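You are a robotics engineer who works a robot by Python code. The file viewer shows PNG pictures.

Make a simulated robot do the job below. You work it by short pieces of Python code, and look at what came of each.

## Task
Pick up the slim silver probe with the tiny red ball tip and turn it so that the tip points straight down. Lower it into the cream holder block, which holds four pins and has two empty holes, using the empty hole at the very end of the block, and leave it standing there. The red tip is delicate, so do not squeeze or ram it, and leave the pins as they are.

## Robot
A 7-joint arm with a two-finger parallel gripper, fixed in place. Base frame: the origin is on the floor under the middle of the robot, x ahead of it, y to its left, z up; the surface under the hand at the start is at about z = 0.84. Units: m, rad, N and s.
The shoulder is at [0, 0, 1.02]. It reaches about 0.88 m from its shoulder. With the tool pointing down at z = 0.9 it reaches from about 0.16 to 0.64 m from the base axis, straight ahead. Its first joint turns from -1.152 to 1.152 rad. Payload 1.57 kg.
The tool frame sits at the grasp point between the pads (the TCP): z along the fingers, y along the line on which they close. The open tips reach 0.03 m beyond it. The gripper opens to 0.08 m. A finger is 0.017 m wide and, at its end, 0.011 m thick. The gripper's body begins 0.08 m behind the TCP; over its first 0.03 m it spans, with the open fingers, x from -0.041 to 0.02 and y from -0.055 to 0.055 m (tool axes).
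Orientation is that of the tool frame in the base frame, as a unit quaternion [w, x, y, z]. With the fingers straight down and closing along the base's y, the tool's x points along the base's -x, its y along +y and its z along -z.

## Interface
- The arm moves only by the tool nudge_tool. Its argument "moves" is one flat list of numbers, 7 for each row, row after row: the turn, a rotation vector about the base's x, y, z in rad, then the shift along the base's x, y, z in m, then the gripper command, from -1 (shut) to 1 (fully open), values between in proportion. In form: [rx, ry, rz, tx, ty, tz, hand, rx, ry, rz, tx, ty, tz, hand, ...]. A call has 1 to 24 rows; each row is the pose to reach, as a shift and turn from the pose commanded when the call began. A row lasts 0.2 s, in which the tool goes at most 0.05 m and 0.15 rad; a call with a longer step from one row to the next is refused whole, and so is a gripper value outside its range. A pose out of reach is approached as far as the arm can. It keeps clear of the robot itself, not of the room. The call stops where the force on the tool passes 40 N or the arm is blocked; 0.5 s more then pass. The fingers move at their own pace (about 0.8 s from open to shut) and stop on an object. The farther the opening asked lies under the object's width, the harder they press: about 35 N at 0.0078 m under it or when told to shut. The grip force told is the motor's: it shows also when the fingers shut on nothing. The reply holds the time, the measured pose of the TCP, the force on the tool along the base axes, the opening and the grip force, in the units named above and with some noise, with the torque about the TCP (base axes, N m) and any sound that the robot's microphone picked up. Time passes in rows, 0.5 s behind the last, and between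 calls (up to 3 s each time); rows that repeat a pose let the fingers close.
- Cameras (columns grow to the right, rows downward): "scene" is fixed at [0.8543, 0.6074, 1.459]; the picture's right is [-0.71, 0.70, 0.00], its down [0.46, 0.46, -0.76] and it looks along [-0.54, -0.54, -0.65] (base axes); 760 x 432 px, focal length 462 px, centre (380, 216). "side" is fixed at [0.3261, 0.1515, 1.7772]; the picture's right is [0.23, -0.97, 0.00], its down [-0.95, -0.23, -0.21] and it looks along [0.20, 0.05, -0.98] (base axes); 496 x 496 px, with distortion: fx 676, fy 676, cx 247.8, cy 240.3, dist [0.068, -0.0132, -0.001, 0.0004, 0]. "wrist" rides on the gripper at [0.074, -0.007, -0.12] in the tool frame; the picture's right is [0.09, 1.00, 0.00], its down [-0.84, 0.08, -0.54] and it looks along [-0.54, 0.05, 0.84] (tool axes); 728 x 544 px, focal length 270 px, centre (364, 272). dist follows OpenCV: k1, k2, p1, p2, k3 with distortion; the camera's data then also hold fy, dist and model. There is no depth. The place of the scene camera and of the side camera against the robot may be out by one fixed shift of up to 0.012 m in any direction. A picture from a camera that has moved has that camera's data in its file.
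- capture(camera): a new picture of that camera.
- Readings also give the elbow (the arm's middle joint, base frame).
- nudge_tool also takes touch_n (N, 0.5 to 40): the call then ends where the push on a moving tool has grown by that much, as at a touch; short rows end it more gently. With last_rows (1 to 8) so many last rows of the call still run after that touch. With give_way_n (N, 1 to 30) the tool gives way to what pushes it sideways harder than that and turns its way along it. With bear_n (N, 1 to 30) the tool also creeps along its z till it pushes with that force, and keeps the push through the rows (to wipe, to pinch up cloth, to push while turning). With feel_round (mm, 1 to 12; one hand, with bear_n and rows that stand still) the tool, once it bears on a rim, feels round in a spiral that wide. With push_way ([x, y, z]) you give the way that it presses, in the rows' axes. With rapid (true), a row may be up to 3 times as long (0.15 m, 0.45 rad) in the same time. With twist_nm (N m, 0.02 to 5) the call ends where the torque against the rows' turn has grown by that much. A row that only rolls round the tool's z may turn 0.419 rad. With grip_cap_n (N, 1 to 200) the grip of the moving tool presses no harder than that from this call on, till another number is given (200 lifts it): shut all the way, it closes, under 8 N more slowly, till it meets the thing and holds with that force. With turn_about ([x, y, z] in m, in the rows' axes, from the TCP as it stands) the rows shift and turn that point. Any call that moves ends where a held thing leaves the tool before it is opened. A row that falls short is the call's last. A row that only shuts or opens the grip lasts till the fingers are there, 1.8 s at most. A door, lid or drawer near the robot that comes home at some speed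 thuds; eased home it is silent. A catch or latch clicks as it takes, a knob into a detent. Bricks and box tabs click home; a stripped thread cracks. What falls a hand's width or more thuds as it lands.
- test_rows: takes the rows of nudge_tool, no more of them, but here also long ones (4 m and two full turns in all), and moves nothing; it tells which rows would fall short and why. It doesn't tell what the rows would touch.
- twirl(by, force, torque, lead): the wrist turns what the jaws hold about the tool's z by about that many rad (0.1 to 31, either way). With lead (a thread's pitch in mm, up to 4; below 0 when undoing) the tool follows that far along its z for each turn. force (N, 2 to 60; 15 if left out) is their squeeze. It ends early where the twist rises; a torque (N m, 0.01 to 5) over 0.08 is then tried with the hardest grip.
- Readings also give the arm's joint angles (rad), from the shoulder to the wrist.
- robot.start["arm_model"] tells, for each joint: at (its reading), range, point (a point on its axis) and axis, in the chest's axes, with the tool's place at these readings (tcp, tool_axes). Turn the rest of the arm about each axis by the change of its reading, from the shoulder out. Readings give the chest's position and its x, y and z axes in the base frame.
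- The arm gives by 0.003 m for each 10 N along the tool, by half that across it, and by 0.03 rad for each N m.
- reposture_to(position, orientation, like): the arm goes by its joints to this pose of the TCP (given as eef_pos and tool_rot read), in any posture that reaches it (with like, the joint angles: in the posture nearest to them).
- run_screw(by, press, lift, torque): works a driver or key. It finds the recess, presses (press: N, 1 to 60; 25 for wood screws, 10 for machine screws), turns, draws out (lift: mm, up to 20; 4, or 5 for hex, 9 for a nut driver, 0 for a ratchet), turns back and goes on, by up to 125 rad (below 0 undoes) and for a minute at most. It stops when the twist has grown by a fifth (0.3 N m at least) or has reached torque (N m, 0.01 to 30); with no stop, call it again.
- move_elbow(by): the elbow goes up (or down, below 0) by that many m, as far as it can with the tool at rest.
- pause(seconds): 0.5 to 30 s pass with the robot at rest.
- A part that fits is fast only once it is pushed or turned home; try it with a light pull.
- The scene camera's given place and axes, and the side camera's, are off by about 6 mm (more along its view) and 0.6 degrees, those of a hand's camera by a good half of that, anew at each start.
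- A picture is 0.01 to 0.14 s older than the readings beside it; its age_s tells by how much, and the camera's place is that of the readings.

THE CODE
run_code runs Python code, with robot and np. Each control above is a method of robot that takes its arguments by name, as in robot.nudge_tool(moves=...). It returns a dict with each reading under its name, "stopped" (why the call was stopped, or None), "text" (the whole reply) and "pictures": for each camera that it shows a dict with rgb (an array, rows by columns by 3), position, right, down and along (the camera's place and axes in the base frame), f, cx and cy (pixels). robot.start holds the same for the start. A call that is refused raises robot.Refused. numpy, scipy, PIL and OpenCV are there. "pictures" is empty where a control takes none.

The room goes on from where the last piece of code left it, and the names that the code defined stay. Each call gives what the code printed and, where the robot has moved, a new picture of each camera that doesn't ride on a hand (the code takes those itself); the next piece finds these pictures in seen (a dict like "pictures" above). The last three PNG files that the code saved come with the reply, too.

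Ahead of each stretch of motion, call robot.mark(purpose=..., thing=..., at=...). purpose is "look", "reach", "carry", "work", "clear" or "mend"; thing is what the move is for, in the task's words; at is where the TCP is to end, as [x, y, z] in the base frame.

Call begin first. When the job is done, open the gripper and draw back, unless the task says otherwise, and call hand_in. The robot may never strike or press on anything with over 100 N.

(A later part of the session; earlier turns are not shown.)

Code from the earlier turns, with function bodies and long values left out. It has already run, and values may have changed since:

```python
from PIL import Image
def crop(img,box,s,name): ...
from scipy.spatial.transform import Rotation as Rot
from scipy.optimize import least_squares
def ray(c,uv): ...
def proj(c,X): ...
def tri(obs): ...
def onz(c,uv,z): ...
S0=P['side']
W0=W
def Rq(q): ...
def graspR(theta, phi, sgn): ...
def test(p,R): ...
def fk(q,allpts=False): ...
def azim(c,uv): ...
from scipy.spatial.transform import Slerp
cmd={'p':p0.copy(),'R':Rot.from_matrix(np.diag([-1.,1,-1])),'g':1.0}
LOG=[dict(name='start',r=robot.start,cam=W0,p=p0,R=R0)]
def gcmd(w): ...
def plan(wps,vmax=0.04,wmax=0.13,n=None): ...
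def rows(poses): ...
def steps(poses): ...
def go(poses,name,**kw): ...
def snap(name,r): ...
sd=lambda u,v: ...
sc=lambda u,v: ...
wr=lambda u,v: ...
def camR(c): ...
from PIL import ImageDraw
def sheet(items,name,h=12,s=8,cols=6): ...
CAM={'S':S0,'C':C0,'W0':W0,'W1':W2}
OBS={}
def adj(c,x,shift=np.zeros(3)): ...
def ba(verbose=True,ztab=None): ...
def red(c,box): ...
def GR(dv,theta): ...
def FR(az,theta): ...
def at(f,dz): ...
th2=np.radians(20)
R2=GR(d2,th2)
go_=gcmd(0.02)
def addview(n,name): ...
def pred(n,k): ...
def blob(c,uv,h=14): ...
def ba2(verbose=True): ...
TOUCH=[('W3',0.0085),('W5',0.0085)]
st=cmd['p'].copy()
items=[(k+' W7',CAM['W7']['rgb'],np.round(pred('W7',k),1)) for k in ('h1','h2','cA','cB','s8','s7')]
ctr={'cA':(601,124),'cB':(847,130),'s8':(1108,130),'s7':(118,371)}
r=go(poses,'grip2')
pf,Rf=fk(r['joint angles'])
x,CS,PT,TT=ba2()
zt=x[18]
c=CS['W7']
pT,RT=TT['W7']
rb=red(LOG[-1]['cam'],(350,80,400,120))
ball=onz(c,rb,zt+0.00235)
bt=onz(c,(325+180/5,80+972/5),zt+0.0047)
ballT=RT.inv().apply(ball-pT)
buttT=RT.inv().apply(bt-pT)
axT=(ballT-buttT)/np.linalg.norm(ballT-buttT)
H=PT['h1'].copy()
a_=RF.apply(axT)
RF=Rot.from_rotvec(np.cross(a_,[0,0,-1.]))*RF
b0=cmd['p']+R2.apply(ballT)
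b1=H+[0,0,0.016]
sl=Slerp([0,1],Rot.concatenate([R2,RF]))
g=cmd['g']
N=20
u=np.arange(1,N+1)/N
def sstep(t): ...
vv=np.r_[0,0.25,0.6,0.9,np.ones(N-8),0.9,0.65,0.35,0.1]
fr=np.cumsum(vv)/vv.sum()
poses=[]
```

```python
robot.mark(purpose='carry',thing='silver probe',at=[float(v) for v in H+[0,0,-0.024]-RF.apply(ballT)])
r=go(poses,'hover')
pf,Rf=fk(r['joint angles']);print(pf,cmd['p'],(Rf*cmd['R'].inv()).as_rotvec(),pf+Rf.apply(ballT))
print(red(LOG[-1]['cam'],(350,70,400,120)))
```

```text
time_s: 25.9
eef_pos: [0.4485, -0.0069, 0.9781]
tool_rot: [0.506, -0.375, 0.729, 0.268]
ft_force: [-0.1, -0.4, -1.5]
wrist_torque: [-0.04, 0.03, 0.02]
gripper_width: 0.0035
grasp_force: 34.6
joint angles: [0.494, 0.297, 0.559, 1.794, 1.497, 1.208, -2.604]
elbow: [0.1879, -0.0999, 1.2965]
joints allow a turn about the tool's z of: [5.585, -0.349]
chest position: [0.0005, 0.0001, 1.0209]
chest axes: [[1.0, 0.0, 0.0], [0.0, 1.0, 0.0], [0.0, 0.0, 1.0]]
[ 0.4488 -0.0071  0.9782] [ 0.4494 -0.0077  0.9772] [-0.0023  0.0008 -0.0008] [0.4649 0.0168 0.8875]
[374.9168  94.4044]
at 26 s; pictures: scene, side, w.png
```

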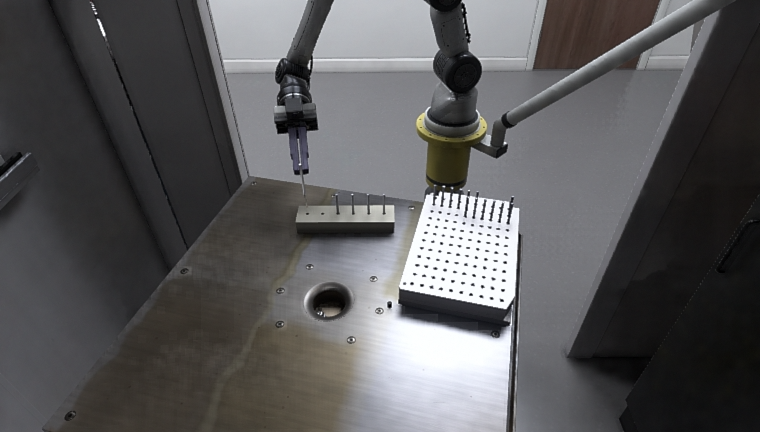

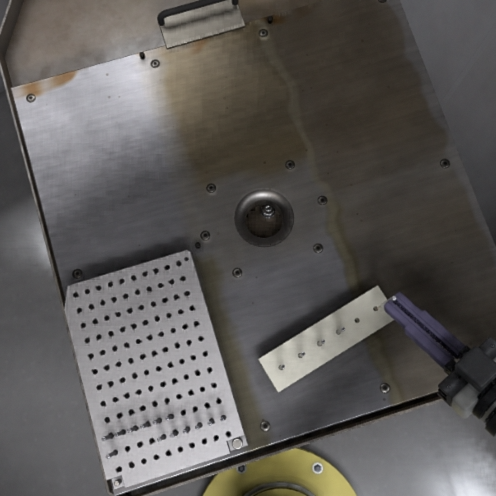

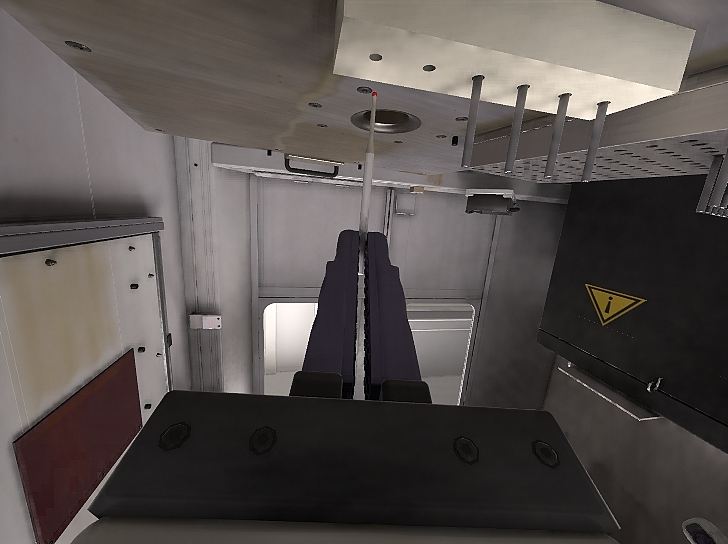

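```python
addview('W8','hover')
ks=('h1','h2','cA','cB','cC','s8','s1','s2','s6','p1t','p4t')
items=[(k+' W8',CAM['W8']['rgb'],np.round(pred('W8',k),1)) for k in ks]+[('ball',CAM['W8']['rgb'],(374.5,94.5)),('ball7',[l for l in LOG if l['name']=='grip2'][0]['cam']['rgb'],(374.5,94.5))]
for it in items: print(it[0],it[2])
sheet(items,'a.png',h=15,s=8,cols=5)
crop(seen['side']['rgb'],(360,280,420,330),16,'b.png')
crop(seen['scene']['rgb'],(280,150,340,225),12,'c.png')
```

```text
h1 W8 [375.9  59.1]
h2 W8 [429.1  69.6]
cA W8 [333.   74.8]
cB W8 [343.8  18.5]
cC W8 [588.6 120.2]
s8 W8 [79.8 48.5]
s1 W8 [364.9  90.8]
s2 W8 [315.  105.8]
s6 W8 [461.6 119.2]
p1t W8 [465.4 165.2]
p4t W8 [584.6 179.9]
ball (374.5, 94.5)
ball7 (374.5, 94.5)
at 26 s; pictures: a.png, b.png, c.png
```

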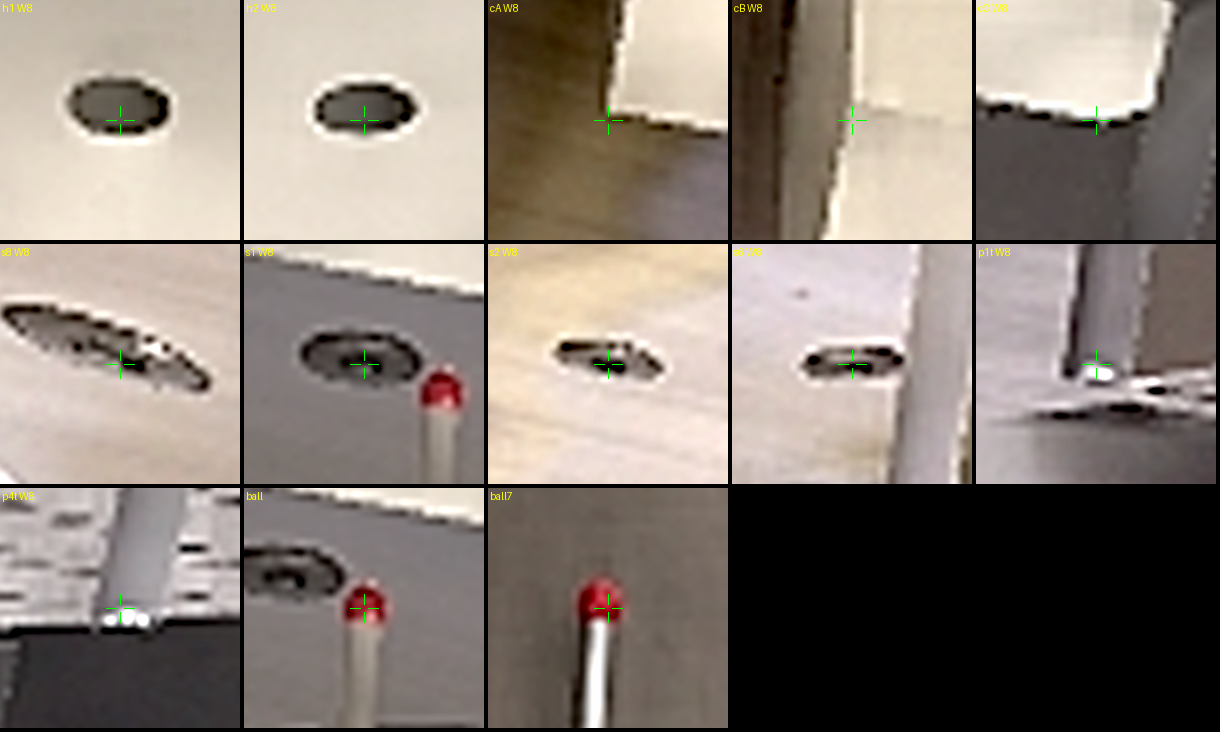

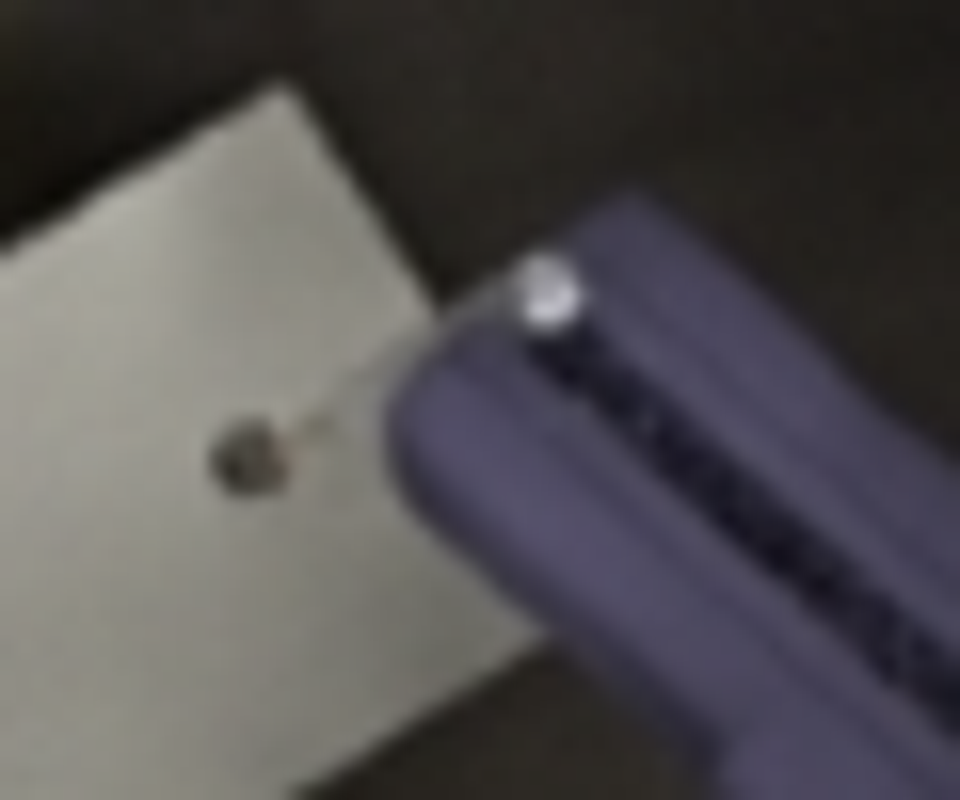

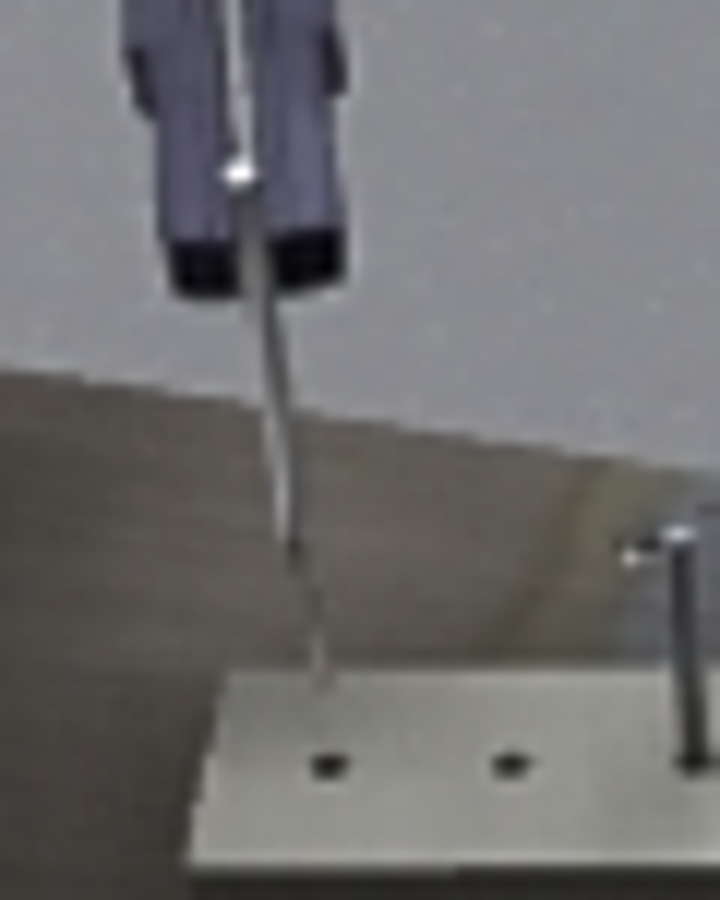

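```python
ctr={'cA':(610,112),'cB':(855,106),'s8':(106,348),'s1':(361,356),'s2':(609,359),'s6':(853,361)}
for lab,img,uv in items[:11]:
    k,n=lab.split()
    if k in ctr: OBS[k][n]=uv+(np.array(ctr[k],float)%244-120)/8
    elif k[0]=='h': OBS[k][n]=blob(CAM[n],uv,11)
x,CS,PT,TT=ba2();zt=x[18];H=PT['h1'].copy()
c7=CS['W7'];ball=onz(c7,(373.6,93.8),zt+0.00235);bt=onz(c7,(325+180/5,80+972/5),zt+0.0047);bt[2]=ball[2]
ballC=camR(c7).inv().apply(ball-c7['position']);buttC=camR(c7).inv().apply(bt-c7['position'])
c=CS['W8'];B=c['position']+camR(c).apply(ballC);U=c['position']+camR(c).apply(buttC)
o,dd=ray(c,(374.6,94.3));B2=o+dd*np.linalg.norm(ballC)
hdir=np.array([np.cos(np.radians(55)),np.sin(np.radians(55)),0]);ldir=np.cross([0,0,1.],hdir)
def rel(v): v=v-H;return np.round(1000*np.array([v@hdir,v@ldir,v[2]]),2)
print('ball',rel(B),rel(B2),'butt',rel(U))
us=(360+547/16,280+293/16)
print('side butt',rel(onz(CS['S'],us,U[2])),'side ball',rel(onz(CS['S'],(360+286/16,280+440/16),B2[2])),'side hole',rel(onz(CS['S'],(360+246/16,280+460/16),H[2])))
print('tri butt',rel(tri([(CS['S'],us),(CS['C'],(280+239/12,150+173/12))])[0]))
print('tri ball',rel(tri([(CS['S'],(360+286/16,280+440/16)),(c,(374.6,94.3))])[0]))
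```

```text
cost 19.710932333904864 163
wrist [ 0.0016 -0.0012  0.0066  0.0026 -0.0029  0.002 ] [0.0004 0.0006 0.0006 0.0019 0.0021 0.0018]
zt,zb,f [ 0.8401  0.8704 -0.0001  0.0008 -0.0009  0.0003] [0.0007 0.0006 0.0006 0.0003 0.0012 0.0006]
W0 [ 0.     -0.0001  0.0002 -0.001   0.0004 -0.0002]
W1 [ 0.0001 -0.0001 -0.0003 -0.0001  0.001  -0.0002]
W2 [-0.0003 -0.0003 -0.      0.0008 -0.001  -0.0018]
W3 [ 0.0007  0.0003 -0.0002 -0.001  -0.0012  0.0001]
W4 [-0.0003  0.0012 -0.0012 -0.0006  0.0011  0.0002]
W5 [ 0.001  -0.0002  0.0007  0.001  -0.0002 -0.0013]
W6 [-0.0008 -0.0005 -0.0001 -0.0005  0.002   0.0007]
W7 [-0.0003 -0.      0.0004 -0.0013 -0.0017  0.    ]
W8 [ 0.0001  0.0001  0.0001  0.0002 -0.0009  0.0013]
h1 [0.4655 0.0164 0.8704] pitch 0.03011372249870105 width 0.050083433126494936 len 0.1903592529932658
ball [-1.05  0.09 17.38] [-1.    0.64 17.56] butt [ -1.05   0.09 115.91]
side butt [ -0.72   0.44 115.91] side ball [-0.09  0.61 17.56] side hole [0.17 0.41 0.  ]
tri butt [ -0.8   -0.15 115.16]
tri ball [-0.11  0.6  17.23]
at 26 s; pictures: none, as the robot has not moved
```

```python
st=cmd['p'].copy();dxy=0.0007*hdir-0.0004*ldir
poses=[(st+dxy*min(1,f*1.6)-[0,0,0.0135*f],RF,g) for f in (0.2,0.5,0.8,1.0)]
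r=go(poses,'mouth',touch_n=2.0)
def pnp(c,init,verbose=True,use=('h1','h2'),man={}):
    obs={k:blob(c,proj(init,PT[k]),11) for k in use};obs.update(man)
    def cam(y):
        R=Rot.from_rotvec(y[3:])*camR(init);o=dict(init);o['position']=init['position']+y[:3];o['right'],o['down'],o['along']=R.as_matrix().T;return o
    f=lambda y:np.r_[np.concatenate([(proj(cam(y),PT[k])-u)/(0.2 if k[0]=='h' else 0.4) for k,u in obs.items()]),y[:3]/0.001,y[3:]/0.003]
    s=least_squares(f,np.zeros(6),x_scale=[1e-3]*6)
    if verbose: print('pnp',s.x,s.cost,obs)
    return cam(s.x)
def carry_over(cnew,nref='W8'):
    # apply the reference view's correction to a new view's given pose
    a,b=CAM[nref],CS[nref];dR=camR(b)*camR(a).inv();o=dict(cnew)
    o['position']=cnew['position']+(b['position']-a['position']);o['right'],o['down'],o['along']=(dR*camR(cnew)).as_matrix().T;return o
ci=carry_over(LOG[-1]['cam'])
print('by readings',rel(ci['position']+camR(ci).apply(ballC)))
items=[(k,ci['rgb'],np.round(proj(ci,PT[k]),1)) for k in ('h1','h2','cA','cB','s8','s1','s2','s6')]
sheet(items,'a.png',h=15,s=8,cols=4)
crop(ci['rgb'],(335,60,415,130),12,'b.png')
```

```text
time_s: 27.2
eef_pos: [0.4505, -0.0075, 0.9626]
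tool_rot: [0.506, -0.375, 0.729, 0.268]
ft_force: [-1.5, 0.2, 0.3]
wrist_torque: [-0.04, -0.01, -0.02]
gripper_width: 0.0035
grasp_force: 34.8
joint angles: [0.492, 0.325, 0.579, 1.78, 1.511, 1.204, -2.639]
elbow: [0.1938, -0.1044, 1.2866]
joints allow a turn about the tool's z of: [5.585, -0.349]
chest position: [0.0005, 0.0001, 1.0209]
chest axes: [[1.0, 0.0, 0.0], [0.0, 1.0, 0.0], [0.0, 0.0, 1.0]]
by readings [ 0.41 -0.3   3.44]
at 27 s; pictures: scene, side, w.png, a.png, b.png
```

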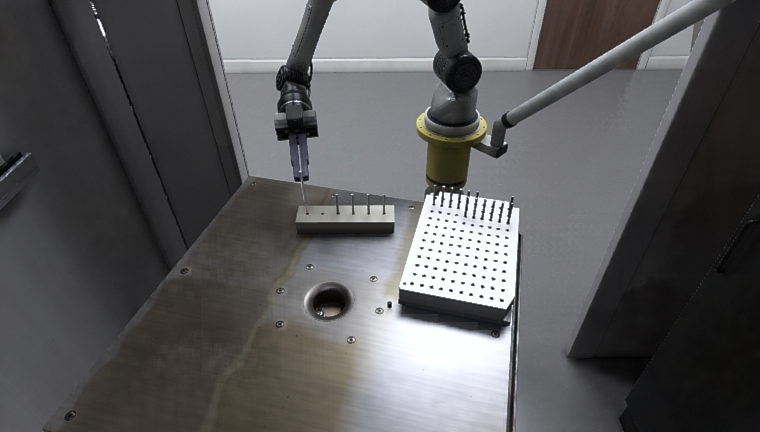

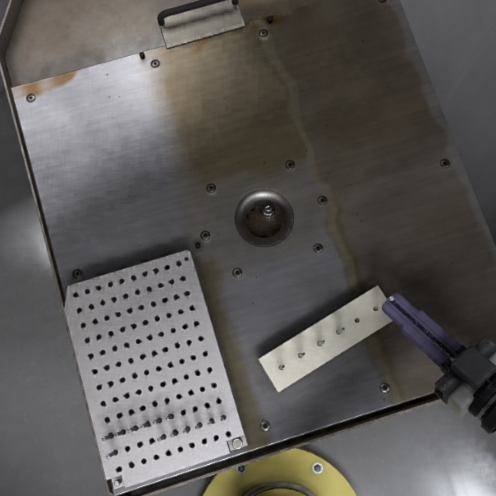

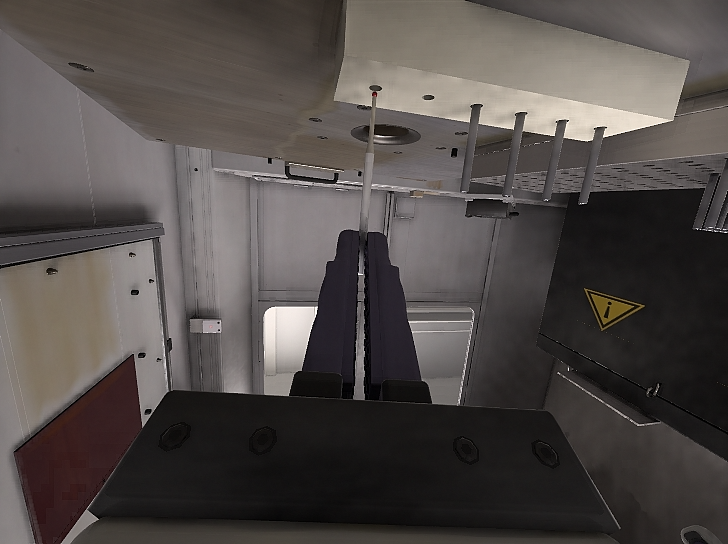

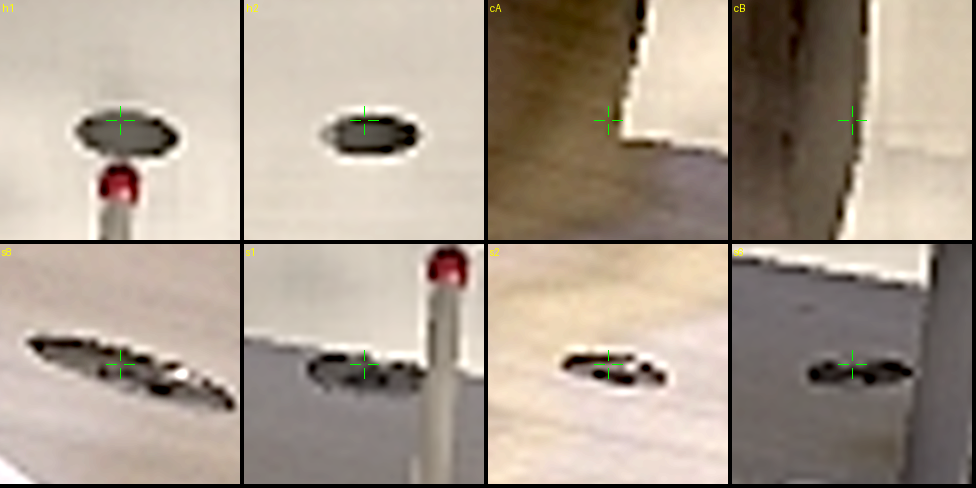

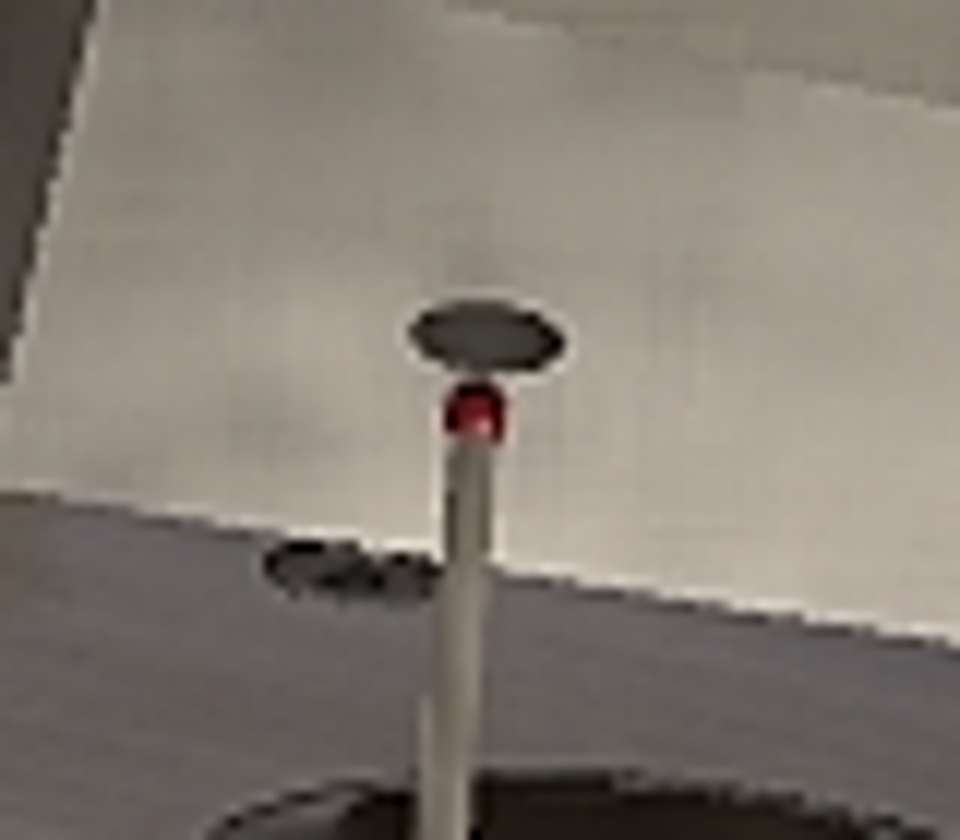

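```python
ctr={'h1':(127,134),'h2':(372,135),'cA':(618,139),'cB':(861,143),'s8':(131,373),'s1':(368,373),'s2':(613,369),'s6':(860,372)}
man={k:uv+(np.array(ctr[k],float)%244-120)/8 for k,_,uv in items}
c9=pnp(LOG[-1]['cam'],ci,use=(),man=man)
B=c9['position']+camR(c9).apply(ballC);U=c9['position']+camR(c9).apply(buttC)
o,dd=ray(c9,(374.6,94.3));B2=o+dd*np.linalg.norm(ballC)
print(rel(B),rel(B2),rel(U))
def bright(c,uv,h=4):
    x0,y0=int(uv[0])-h,int(uv[1])-h;g_=c['rgb'][y0:y0+2*h+1,x0:x0+2*h+1].astype(float).mean(2)
    w=np.clip(g_-(g_.max()*0.6),0,None);yy,xx=np.mgrid[y0:y0+2*h+1,x0:x0+2*h+1]
    return np.array([(w*xx).sum()/w.sum()+.5,(w*yy).sum()/w.sum()+.5])
Sm=np.mean([robot.capture(camera='side')['pictures']['side']['rgb'] for _ in range(4)],0).astype(np.uint8)
us=bright({'rgb':Sm},proj(CS['S'],U),3);print(us,'side butt',rel(onz(CS['S'],us,U[2])))
crop(Sm,(365,288,405,320),24,'a.png')
print(proj(CS['S'],H),proj(CS['S'],B2))
```

```text
pnp [ 0.0003 -0.0001 -0.001   0.0001 -0.0008 -0.0014] 4.158445759660865 {'h1': array([375.575,  88.05 ]), 'h2': array([428.5  ,  97.475]), 'cA': array([333.45 , 100.975]), 'cB': array([343.925,  55.475]), 's8': array([81.075, 67.325]), 's1': array([364.6  , 107.525]), 's2': array([315.325, 119.825]), 's6': array([461.4, 133.4])}
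[ 0.53 -0.88  2.51] [ 0.58 -0.32  2.69] [  0.68  -0.72 101.04]
[391.6705 298.6865] side butt [  0.22  -0.69 101.04]
[375.6834 308.6399] [375.9312 307.9336]
at 27 s; pictures: a.png
```

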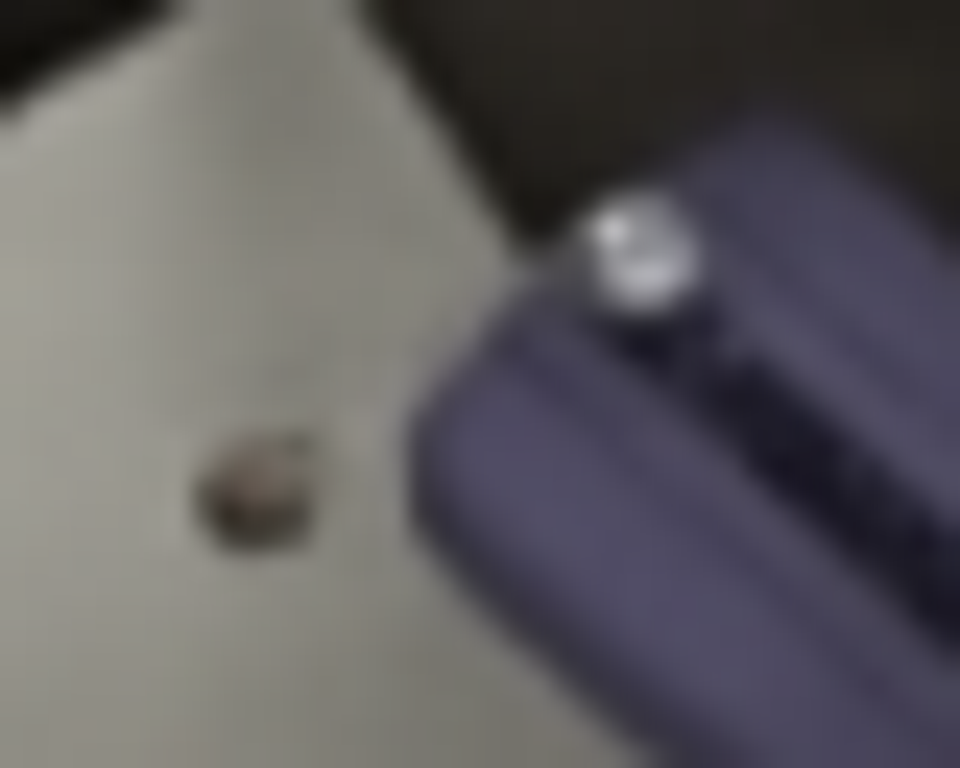

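```python
st=cmd['p'].copy();dxy=-0.0005*hdir+0.0003*ldir
dz=(0.0004,0.001,0.0017,0.0026,0.0038,0.0055,0.0076,0.0098,0.012,0.014,0.0157,0.017,0.018)
poses=[(st+dxy*min(1,(i+1)/2)-[0,0,z],RF,g) for i,z in enumerate(dz)]
r=go(poses,'in1',touch_n=1.5)
ci=carry_over(LOG[-1]['cam'])
print('by readings',rel(ci['position']+camR(ci).apply(ballC)))
items=[(k,ci['rgb'],np.round(proj(ci,PT[k]),1)) for k in ('h1','h2','cA','cB','s8','s7','p1t','p4t')]
sheet(items,'a.png',h=15,s=8,cols=4)
crop(ci['rgb'],(325,95,415,175),11,'b.png')
```

```text
time_s: 30.1
eef_pos: [0.4495, -0.0083, 0.9446]
tool_rot: [0.506, -0.375, 0.729, 0.267]
ft_force: [0.9, -0.8, -0.9]
wrist_torque: [-0.02, -0.01, -0.02]
gripper_width: 0.0035
grasp_force: 35.3
joint angles: [0.494, 0.354, 0.604, 1.766, 1.525, 1.203, -2.683]
elbow: [0.2053, -0.1107, 1.2736]
joints allow a turn about the tool's z of: [5.76, -0.349]
chest position: [0.0005, 0.0001, 1.0209]
chest axes: [[1.0, 0.0, 0.0], [0.0, 1.0, 0.0], [0.0, 0.0, 1.0]]
by readings [ -0.55   0.08 -14.75]
at 30 s; pictures: scene, side, w.png, a.png, b.png
```

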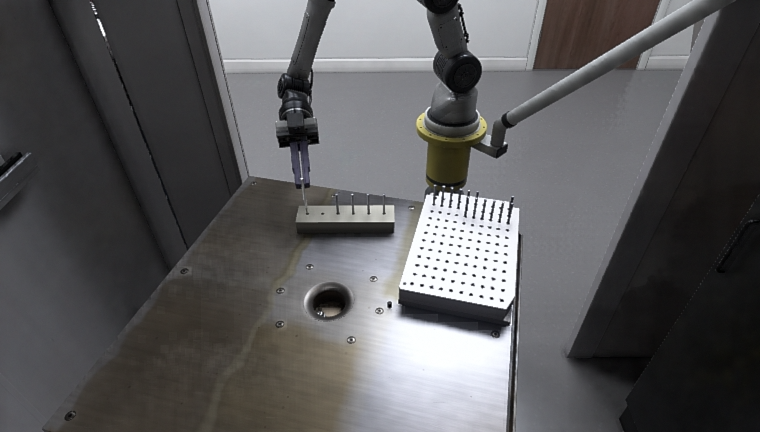

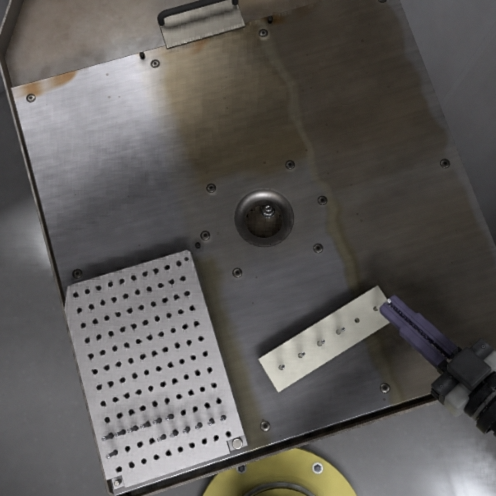

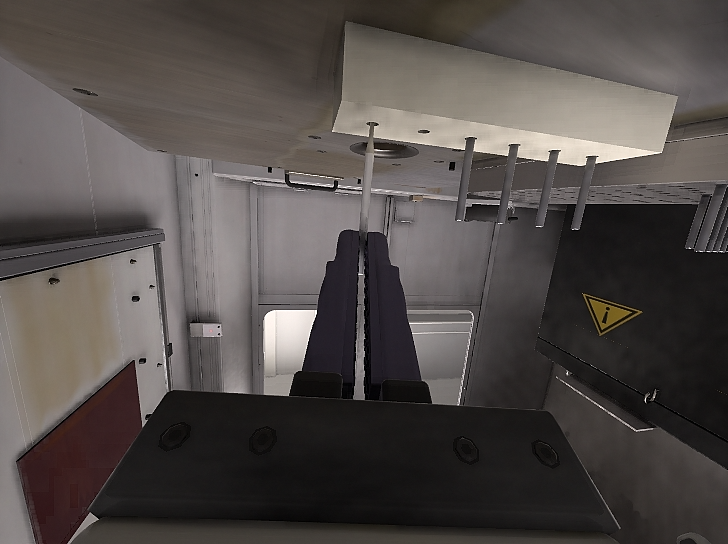

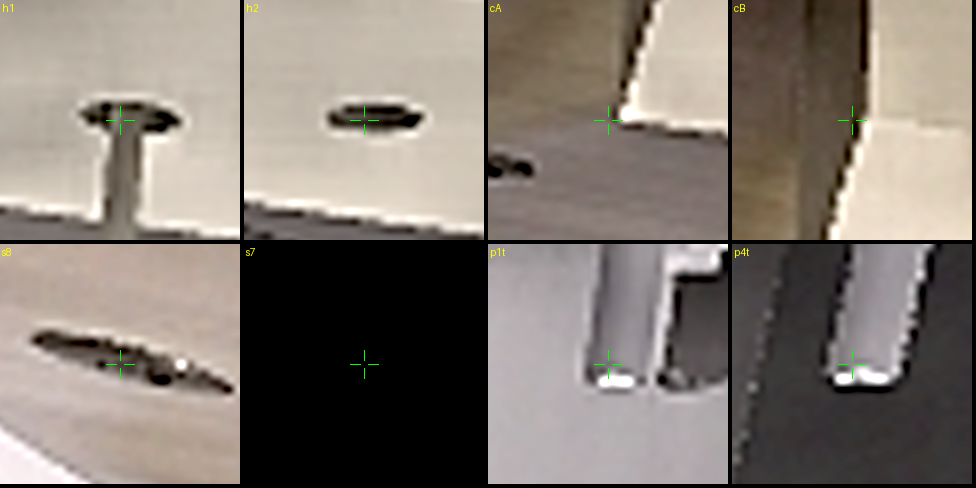

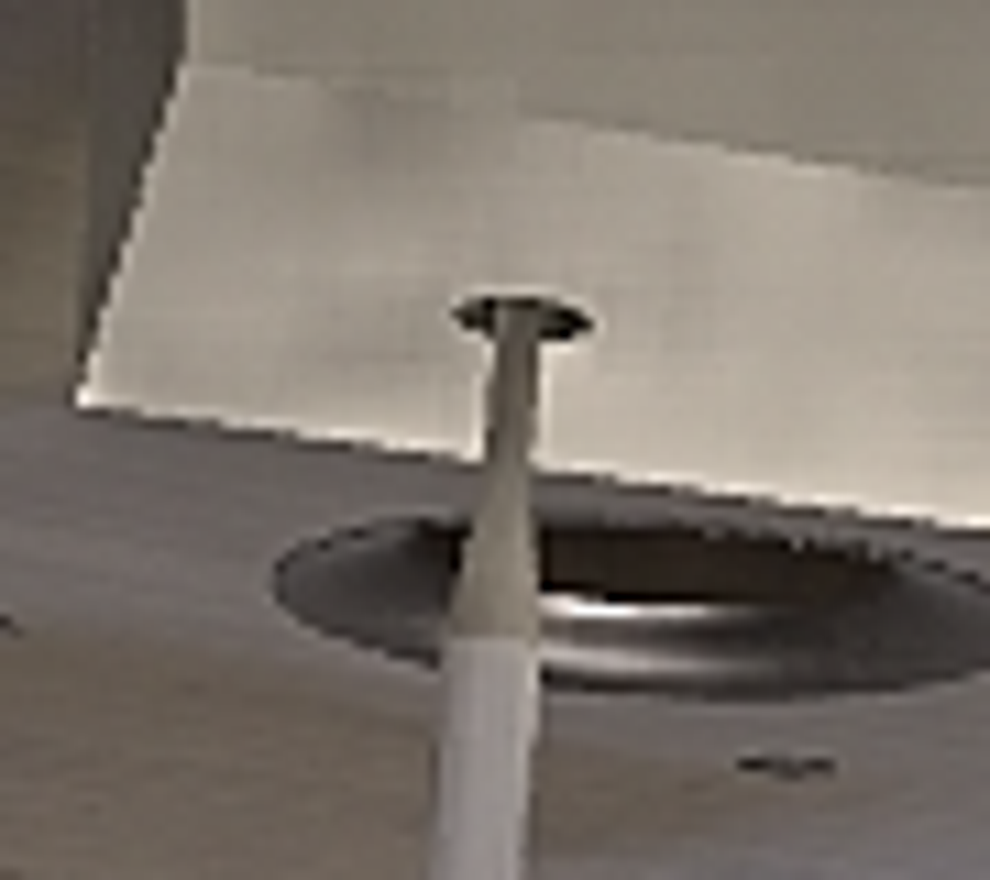

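```python
st=cmd['p'].copy()
dz=np.cumsum([0.0009]*3+[0.00058]*21)
poses=[(st+0.0002*hdir-0.0001*ldir-[0,0,z],RF,g) for z in dz]
r=go(poses,'in2',touch_n=1.2)
ci=carry_over(LOG[-1]['cam'])
print('by readings',rel(ci['position']+camR(ci).apply(ballC)), st)
items=[(k,ci['rgb'],np.round(proj(ci,PT[k]),1)) for k in ('h1','h2','cA','cB')]
sheet(items,'a.png',h=15,s=8,cols=4)
crop(ci['rgb'],(325,105,415,185),11,'b.png')
```

```text
time_s: 32.8
eef_pos: [0.4494, -0.0073, 0.9393]
tool_rot: [0.506, -0.375, 0.729, 0.268]
ft_force: [0.6, -0.4, -0.6]
wrist_torque: [0.01, -0.02, 0.01]
gripper_width: 0.0035
grasp_force: 34.5
joint angles: [0.494, 0.365, 0.614, 1.759, 1.532, 1.201, -2.698]
elbow: [0.2088, -0.1138, 1.2717]
joints allow a turn about the tool's z of: [5.76, -0.349]
chest position: [0.0005, 0.0001, 1.0209]
chest axes: [[1.0, 0.0, 0.0], [0.0, 1.0, 0.0], [0.0, 0.0, 1.0]]
stopped in row 11: the force on the tool changed by as much as was asked; the commanded pose now lies on the row's line, as far along as the tool got
by readings [ -1.72  -0.74 -20.51] [ 0.4496 -0.0076  0.9457]
at 33 s; pictures: scene, side, w.png, a.png, b.png
```

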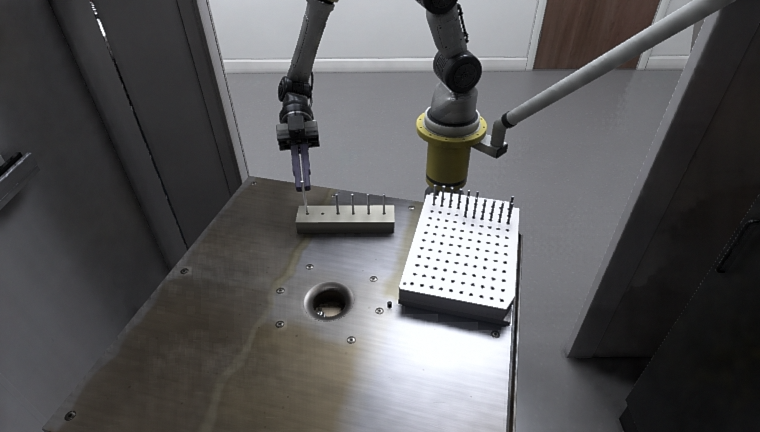

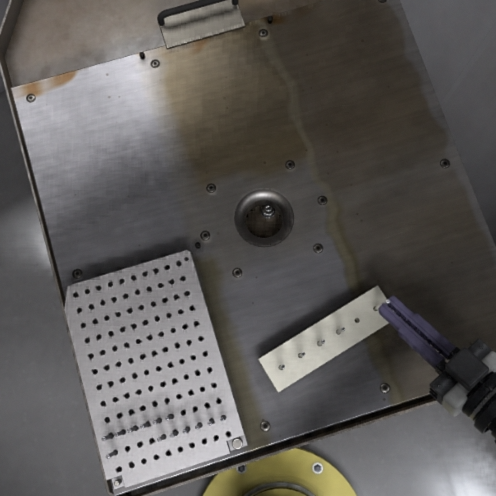

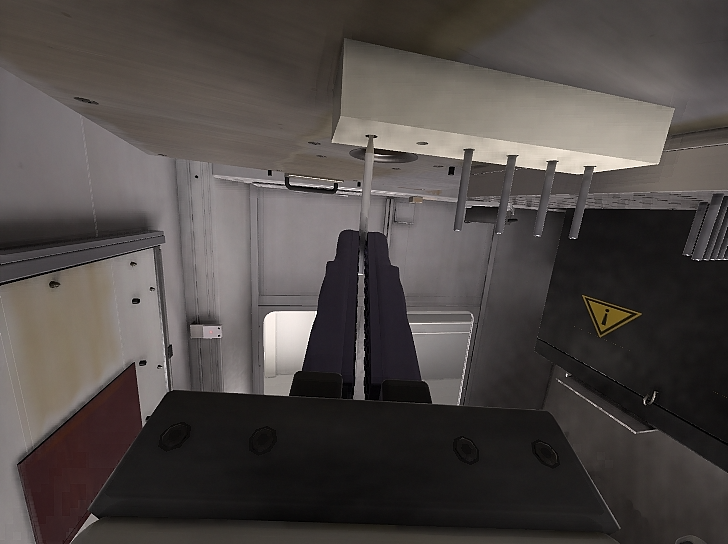

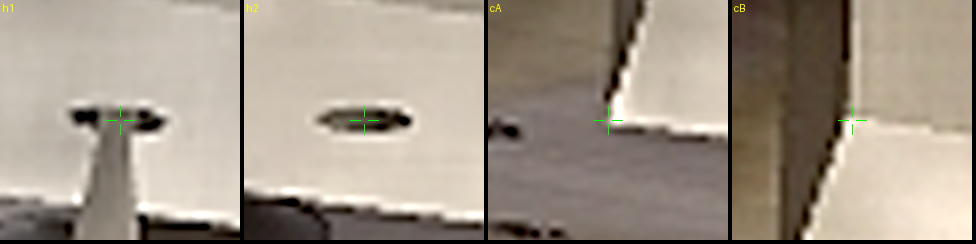

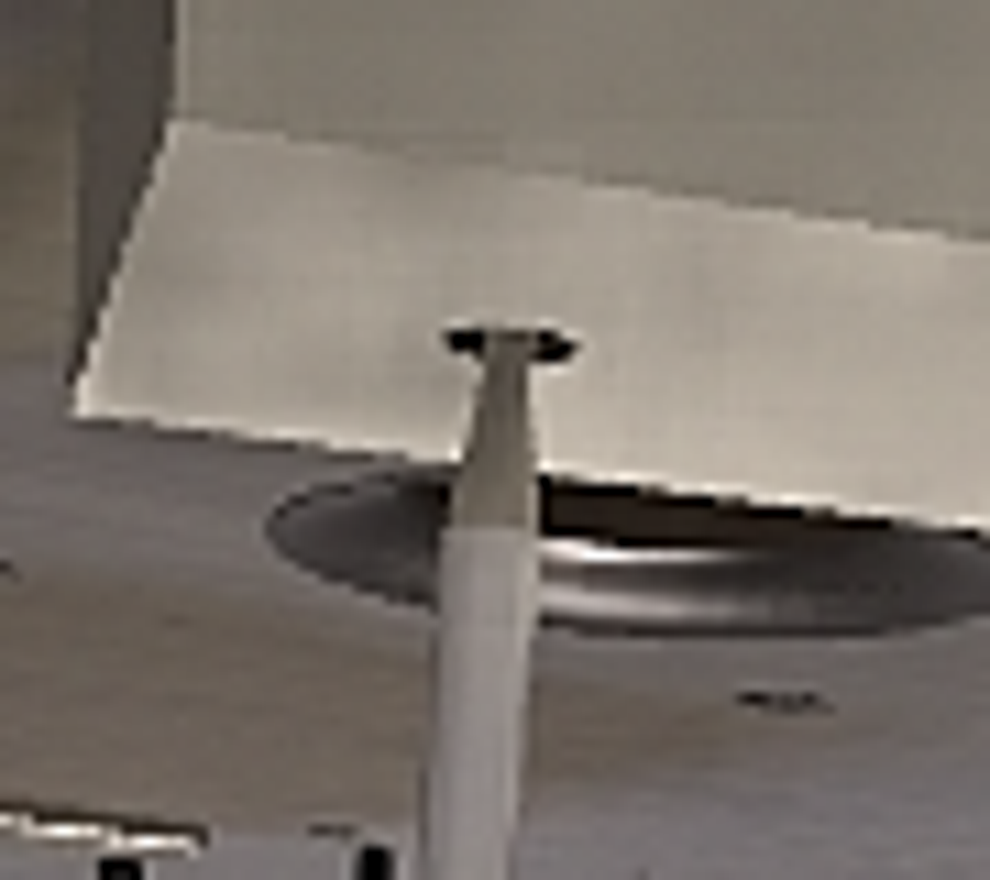

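```python
ctr={'h1':(118,119),'h2':(365,121),'cA':(606,124),'cB':(846,120)}
man={k:uv+(np.array(ctr[k],float)%244-120)/8 for k,_,uv in items}
man['s8']=np.array([86.,100.5])
c10=pnp(LOG[-1]['cam'],ci,use=(),man=man)
B=c10['position']+camR(c10).apply(ballC);U=c10['position']+camR(c10).apply(buttC)
print(rel(B),rel(U))
Sm=np.mean([robot.capture(camera='side')['pictures']['side']['rgb'] for _ in range(4)],0).astype(np.uint8)
us=bright({'rgb':Sm},proj(CS['S'],U),3);print(us,'side butt',rel(onz(CS['S'],us,U[2])))
crop(Sm,(365,288,405,320),24,'a.png')
out=[]
for cam_,img in ((CS['W0'],W0['rgb']),(CS['S'],S0['rgb'])):
  for k in ('h1','h2'):
    uv=proj(cam_,PT[k]);x0,y0=int(uv[0])-6,int(uv[1])-6;s=30
    im=Image.fromarray((255*(img[y0:y0+13,x0:x0+13]/255.)**0.7).astype(np.uint8)).resize((13*s,13*s),Image.NEAREST);D=ImageDraw.Draw(im)
    for dep,col in ((0,'lime'),(0.0225,'red'),(0.03,'cyan')):
        t=np.linspace(0,2*np.pi,40);pts=proj(cam_,PT[k]+np.c_[0.00315*np.cos(t),0.00315*np.sin(t),-dep+0*t])
        D.line([tuple((p-[x0,y0])*s) for p in pts],fill=col)
    out.append(np.asarray(im))
Image.fromarray(np.vstack([np.hstack(out[:2]),np.hstack(out[2:])])).save('b.png')
```

```text
pnp [ 0.0004  0.0009 -0.0003 -0.0002 -0.0004 -0.0002] 1.8789460421419557 {'h1': array([371.45 , 136.275]), 'h2': array([422.325, 143.525]), 'cA': array([331.15, 142.8 ]), 'cB': array([340.35, 116.3 ]), 's8': array([ 86. , 100.5])}
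[ -0.78  -0.59 -20.77] [-0.63 -0.31 77.75]
[387.2097 301.3498] side butt [ 0.38  0.02 77.75]
at 33 s; pictures: a.png, b.png
```

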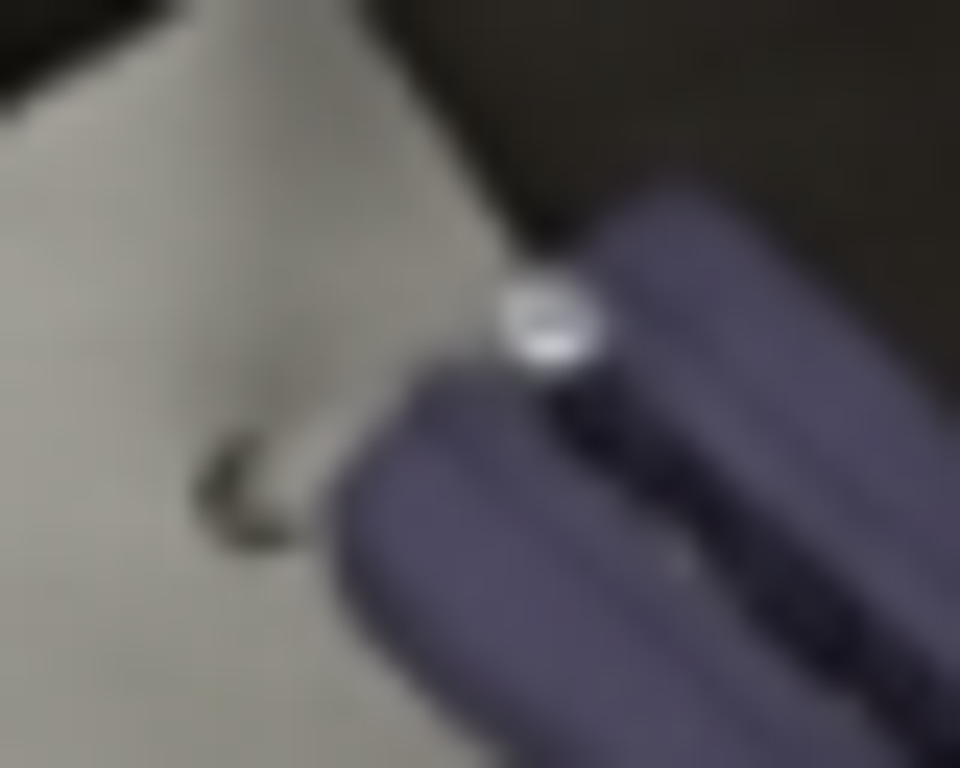

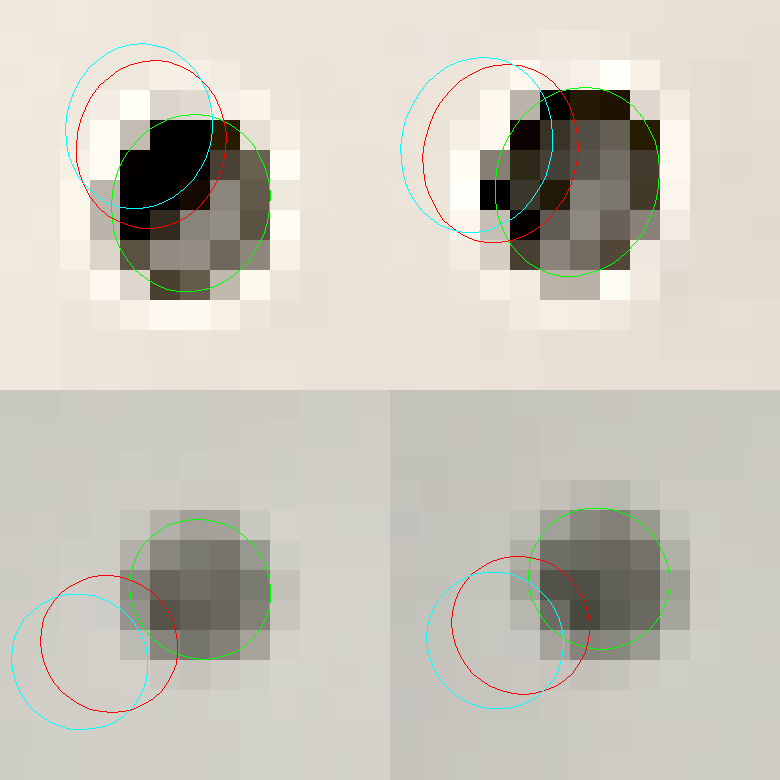

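```python
cmd['p']=np.array([st[0],st[1],0.9395]);cmd['R']=RF
pend=cmd['p']-0.05*hdir+[0,0,0.085]
robot.mark(purpose='clear',thing='silver probe',at=[float(v) for v in pend])
poses=[(cmd['p'].copy(),RF,gcmd(w)) for w in (0.007,0.012,0.022,0.036,0.052)]
r=go(poses,'open')
crop(LOG[-1]['cam']['rgb'],(290,90,450,310),4,'a.png')
```

```text
time_s: 34.1
eef_pos: [0.4494, -0.0073, 0.9394]
tool_rot: [0.506, -0.375, 0.729, 0.268]
ft_force: [-0.3, 0.0, 0.5]
mean force: [0.04, 0.21, -0.13]
wrist_torque: [0.04, -0.01, 0.02]
gripper_width: 0.0521
grasp_force: 0.1
joint angles: [0.494, 0.365, 0.614, 1.759, 1.532, 1.203, -2.698]
elbow: [0.2088, -0.1138, 1.2717]
joints allow a turn about the tool's z of: [5.76, -0.349]
chest position: [0.0005, 0.0001, 1.0209]
chest axes: [[1.0, 0.0, 0.0], [0.0, 1.0, 0.0], [0.0, 0.0, 1.0]]
at 34 s; pictures: scene, side, w.png, a.png
```

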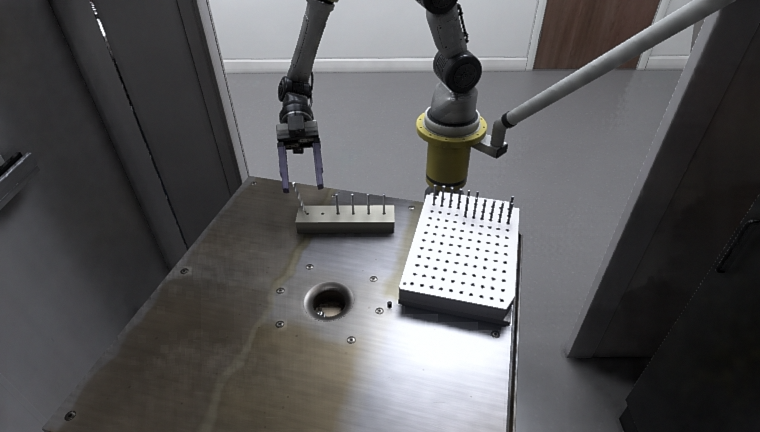

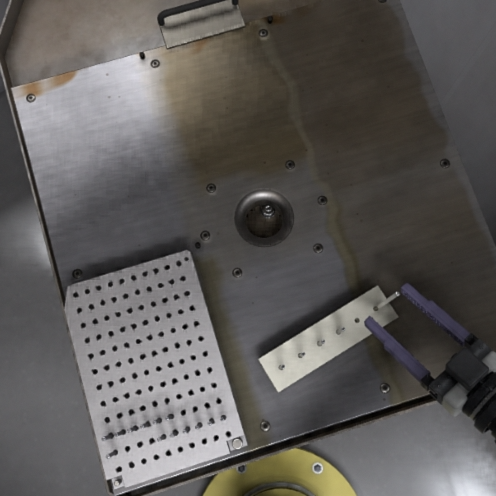

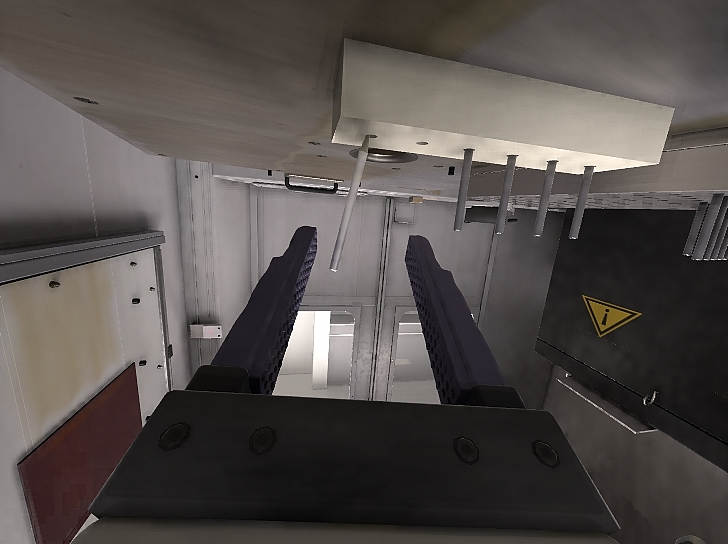

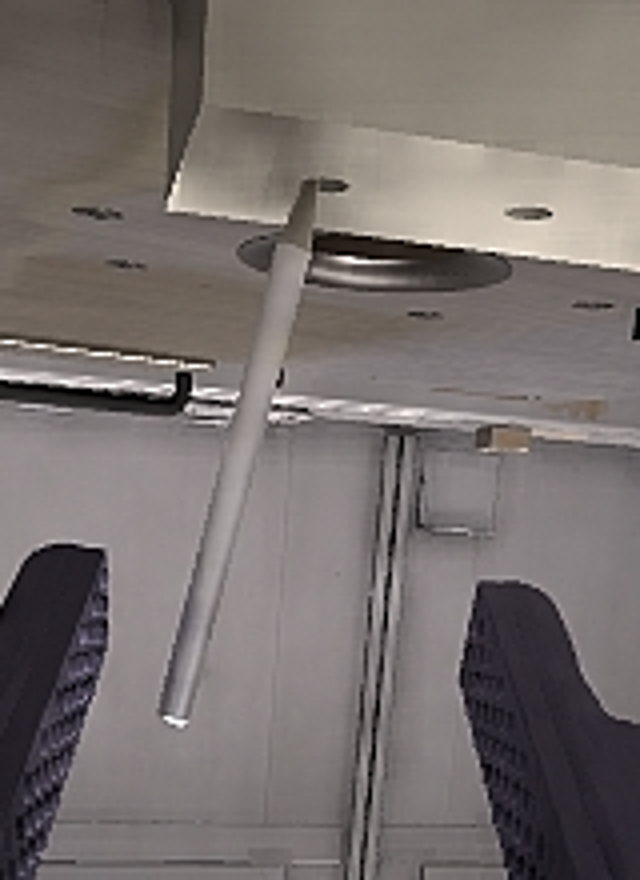

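```python
Wn=robot.capture(camera='wrist')['pictures']['wrist']
Sm=np.mean([robot.capture(camera='side')['pictures']['side']['rgb'] for _ in range(3)],0).astype(np.uint8)
us=bright({'rgb':Sm},(397.5,293.5),3);print(us)
uw=(290+175/4,90+719/4)
U,e=tri([(CS['S'],us),(c10,uw)]);print('butt',rel(U),e)
# shoulder: on its ray, 69 mm from the butt
o,dd=ray(c10,(290+293/4,90+246/4))
ts=np.linspace(0.14,0.2,601);Q=o+ts[:,None]*dd
for t_ in (0.160,0.165,0.168,0.171,0.175):
    q=o+t_*dd;a=(q-U)/np.linalg.norm(q-U);print(t_,rel(q),round(np.linalg.norm(q-U),4),'lean',round(np.degrees(np.arccos(-a[2])),1),'ball',rel(U+a*0.0985))
Image.fromarray(np.hstack([LOG[-1]['cam']['rgb'][100:300,300:420],Wn['rgb'][100:300,300:420]])).resize((960,800),Image.BICUBIC).save('a.png')
crop(Sm,(360,278,420,328),16,'b.png')
```

```text
[396.9176 293.7396]
butt [ -0.82 -16.44  76.32] [0.0005 0.0005]
0.16 [-4.75 -4.03  9.08] 0.0685 lean 11.0 ball [ -6.47   1.41 -20.38]
0.165 [ 0.15 -3.98  8.07] 0.0694 lean 10.4 ball [  0.56   1.25 -20.57]
0.168 [ 3.09 -3.95  7.46] 0.0701 lean 10.8 ball [  4.67   1.11 -20.44]
0.171 [ 6.02 -3.92  6.86] 0.0709 lean 11.6 ball [  8.69   0.95 -20.16]
0.175 [ 9.94 -3.88  6.05] 0.0722 lean 13.2 ball [ 13.86   0.7  -19.56]
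at 34 s; pictures: a.png, b.png
```

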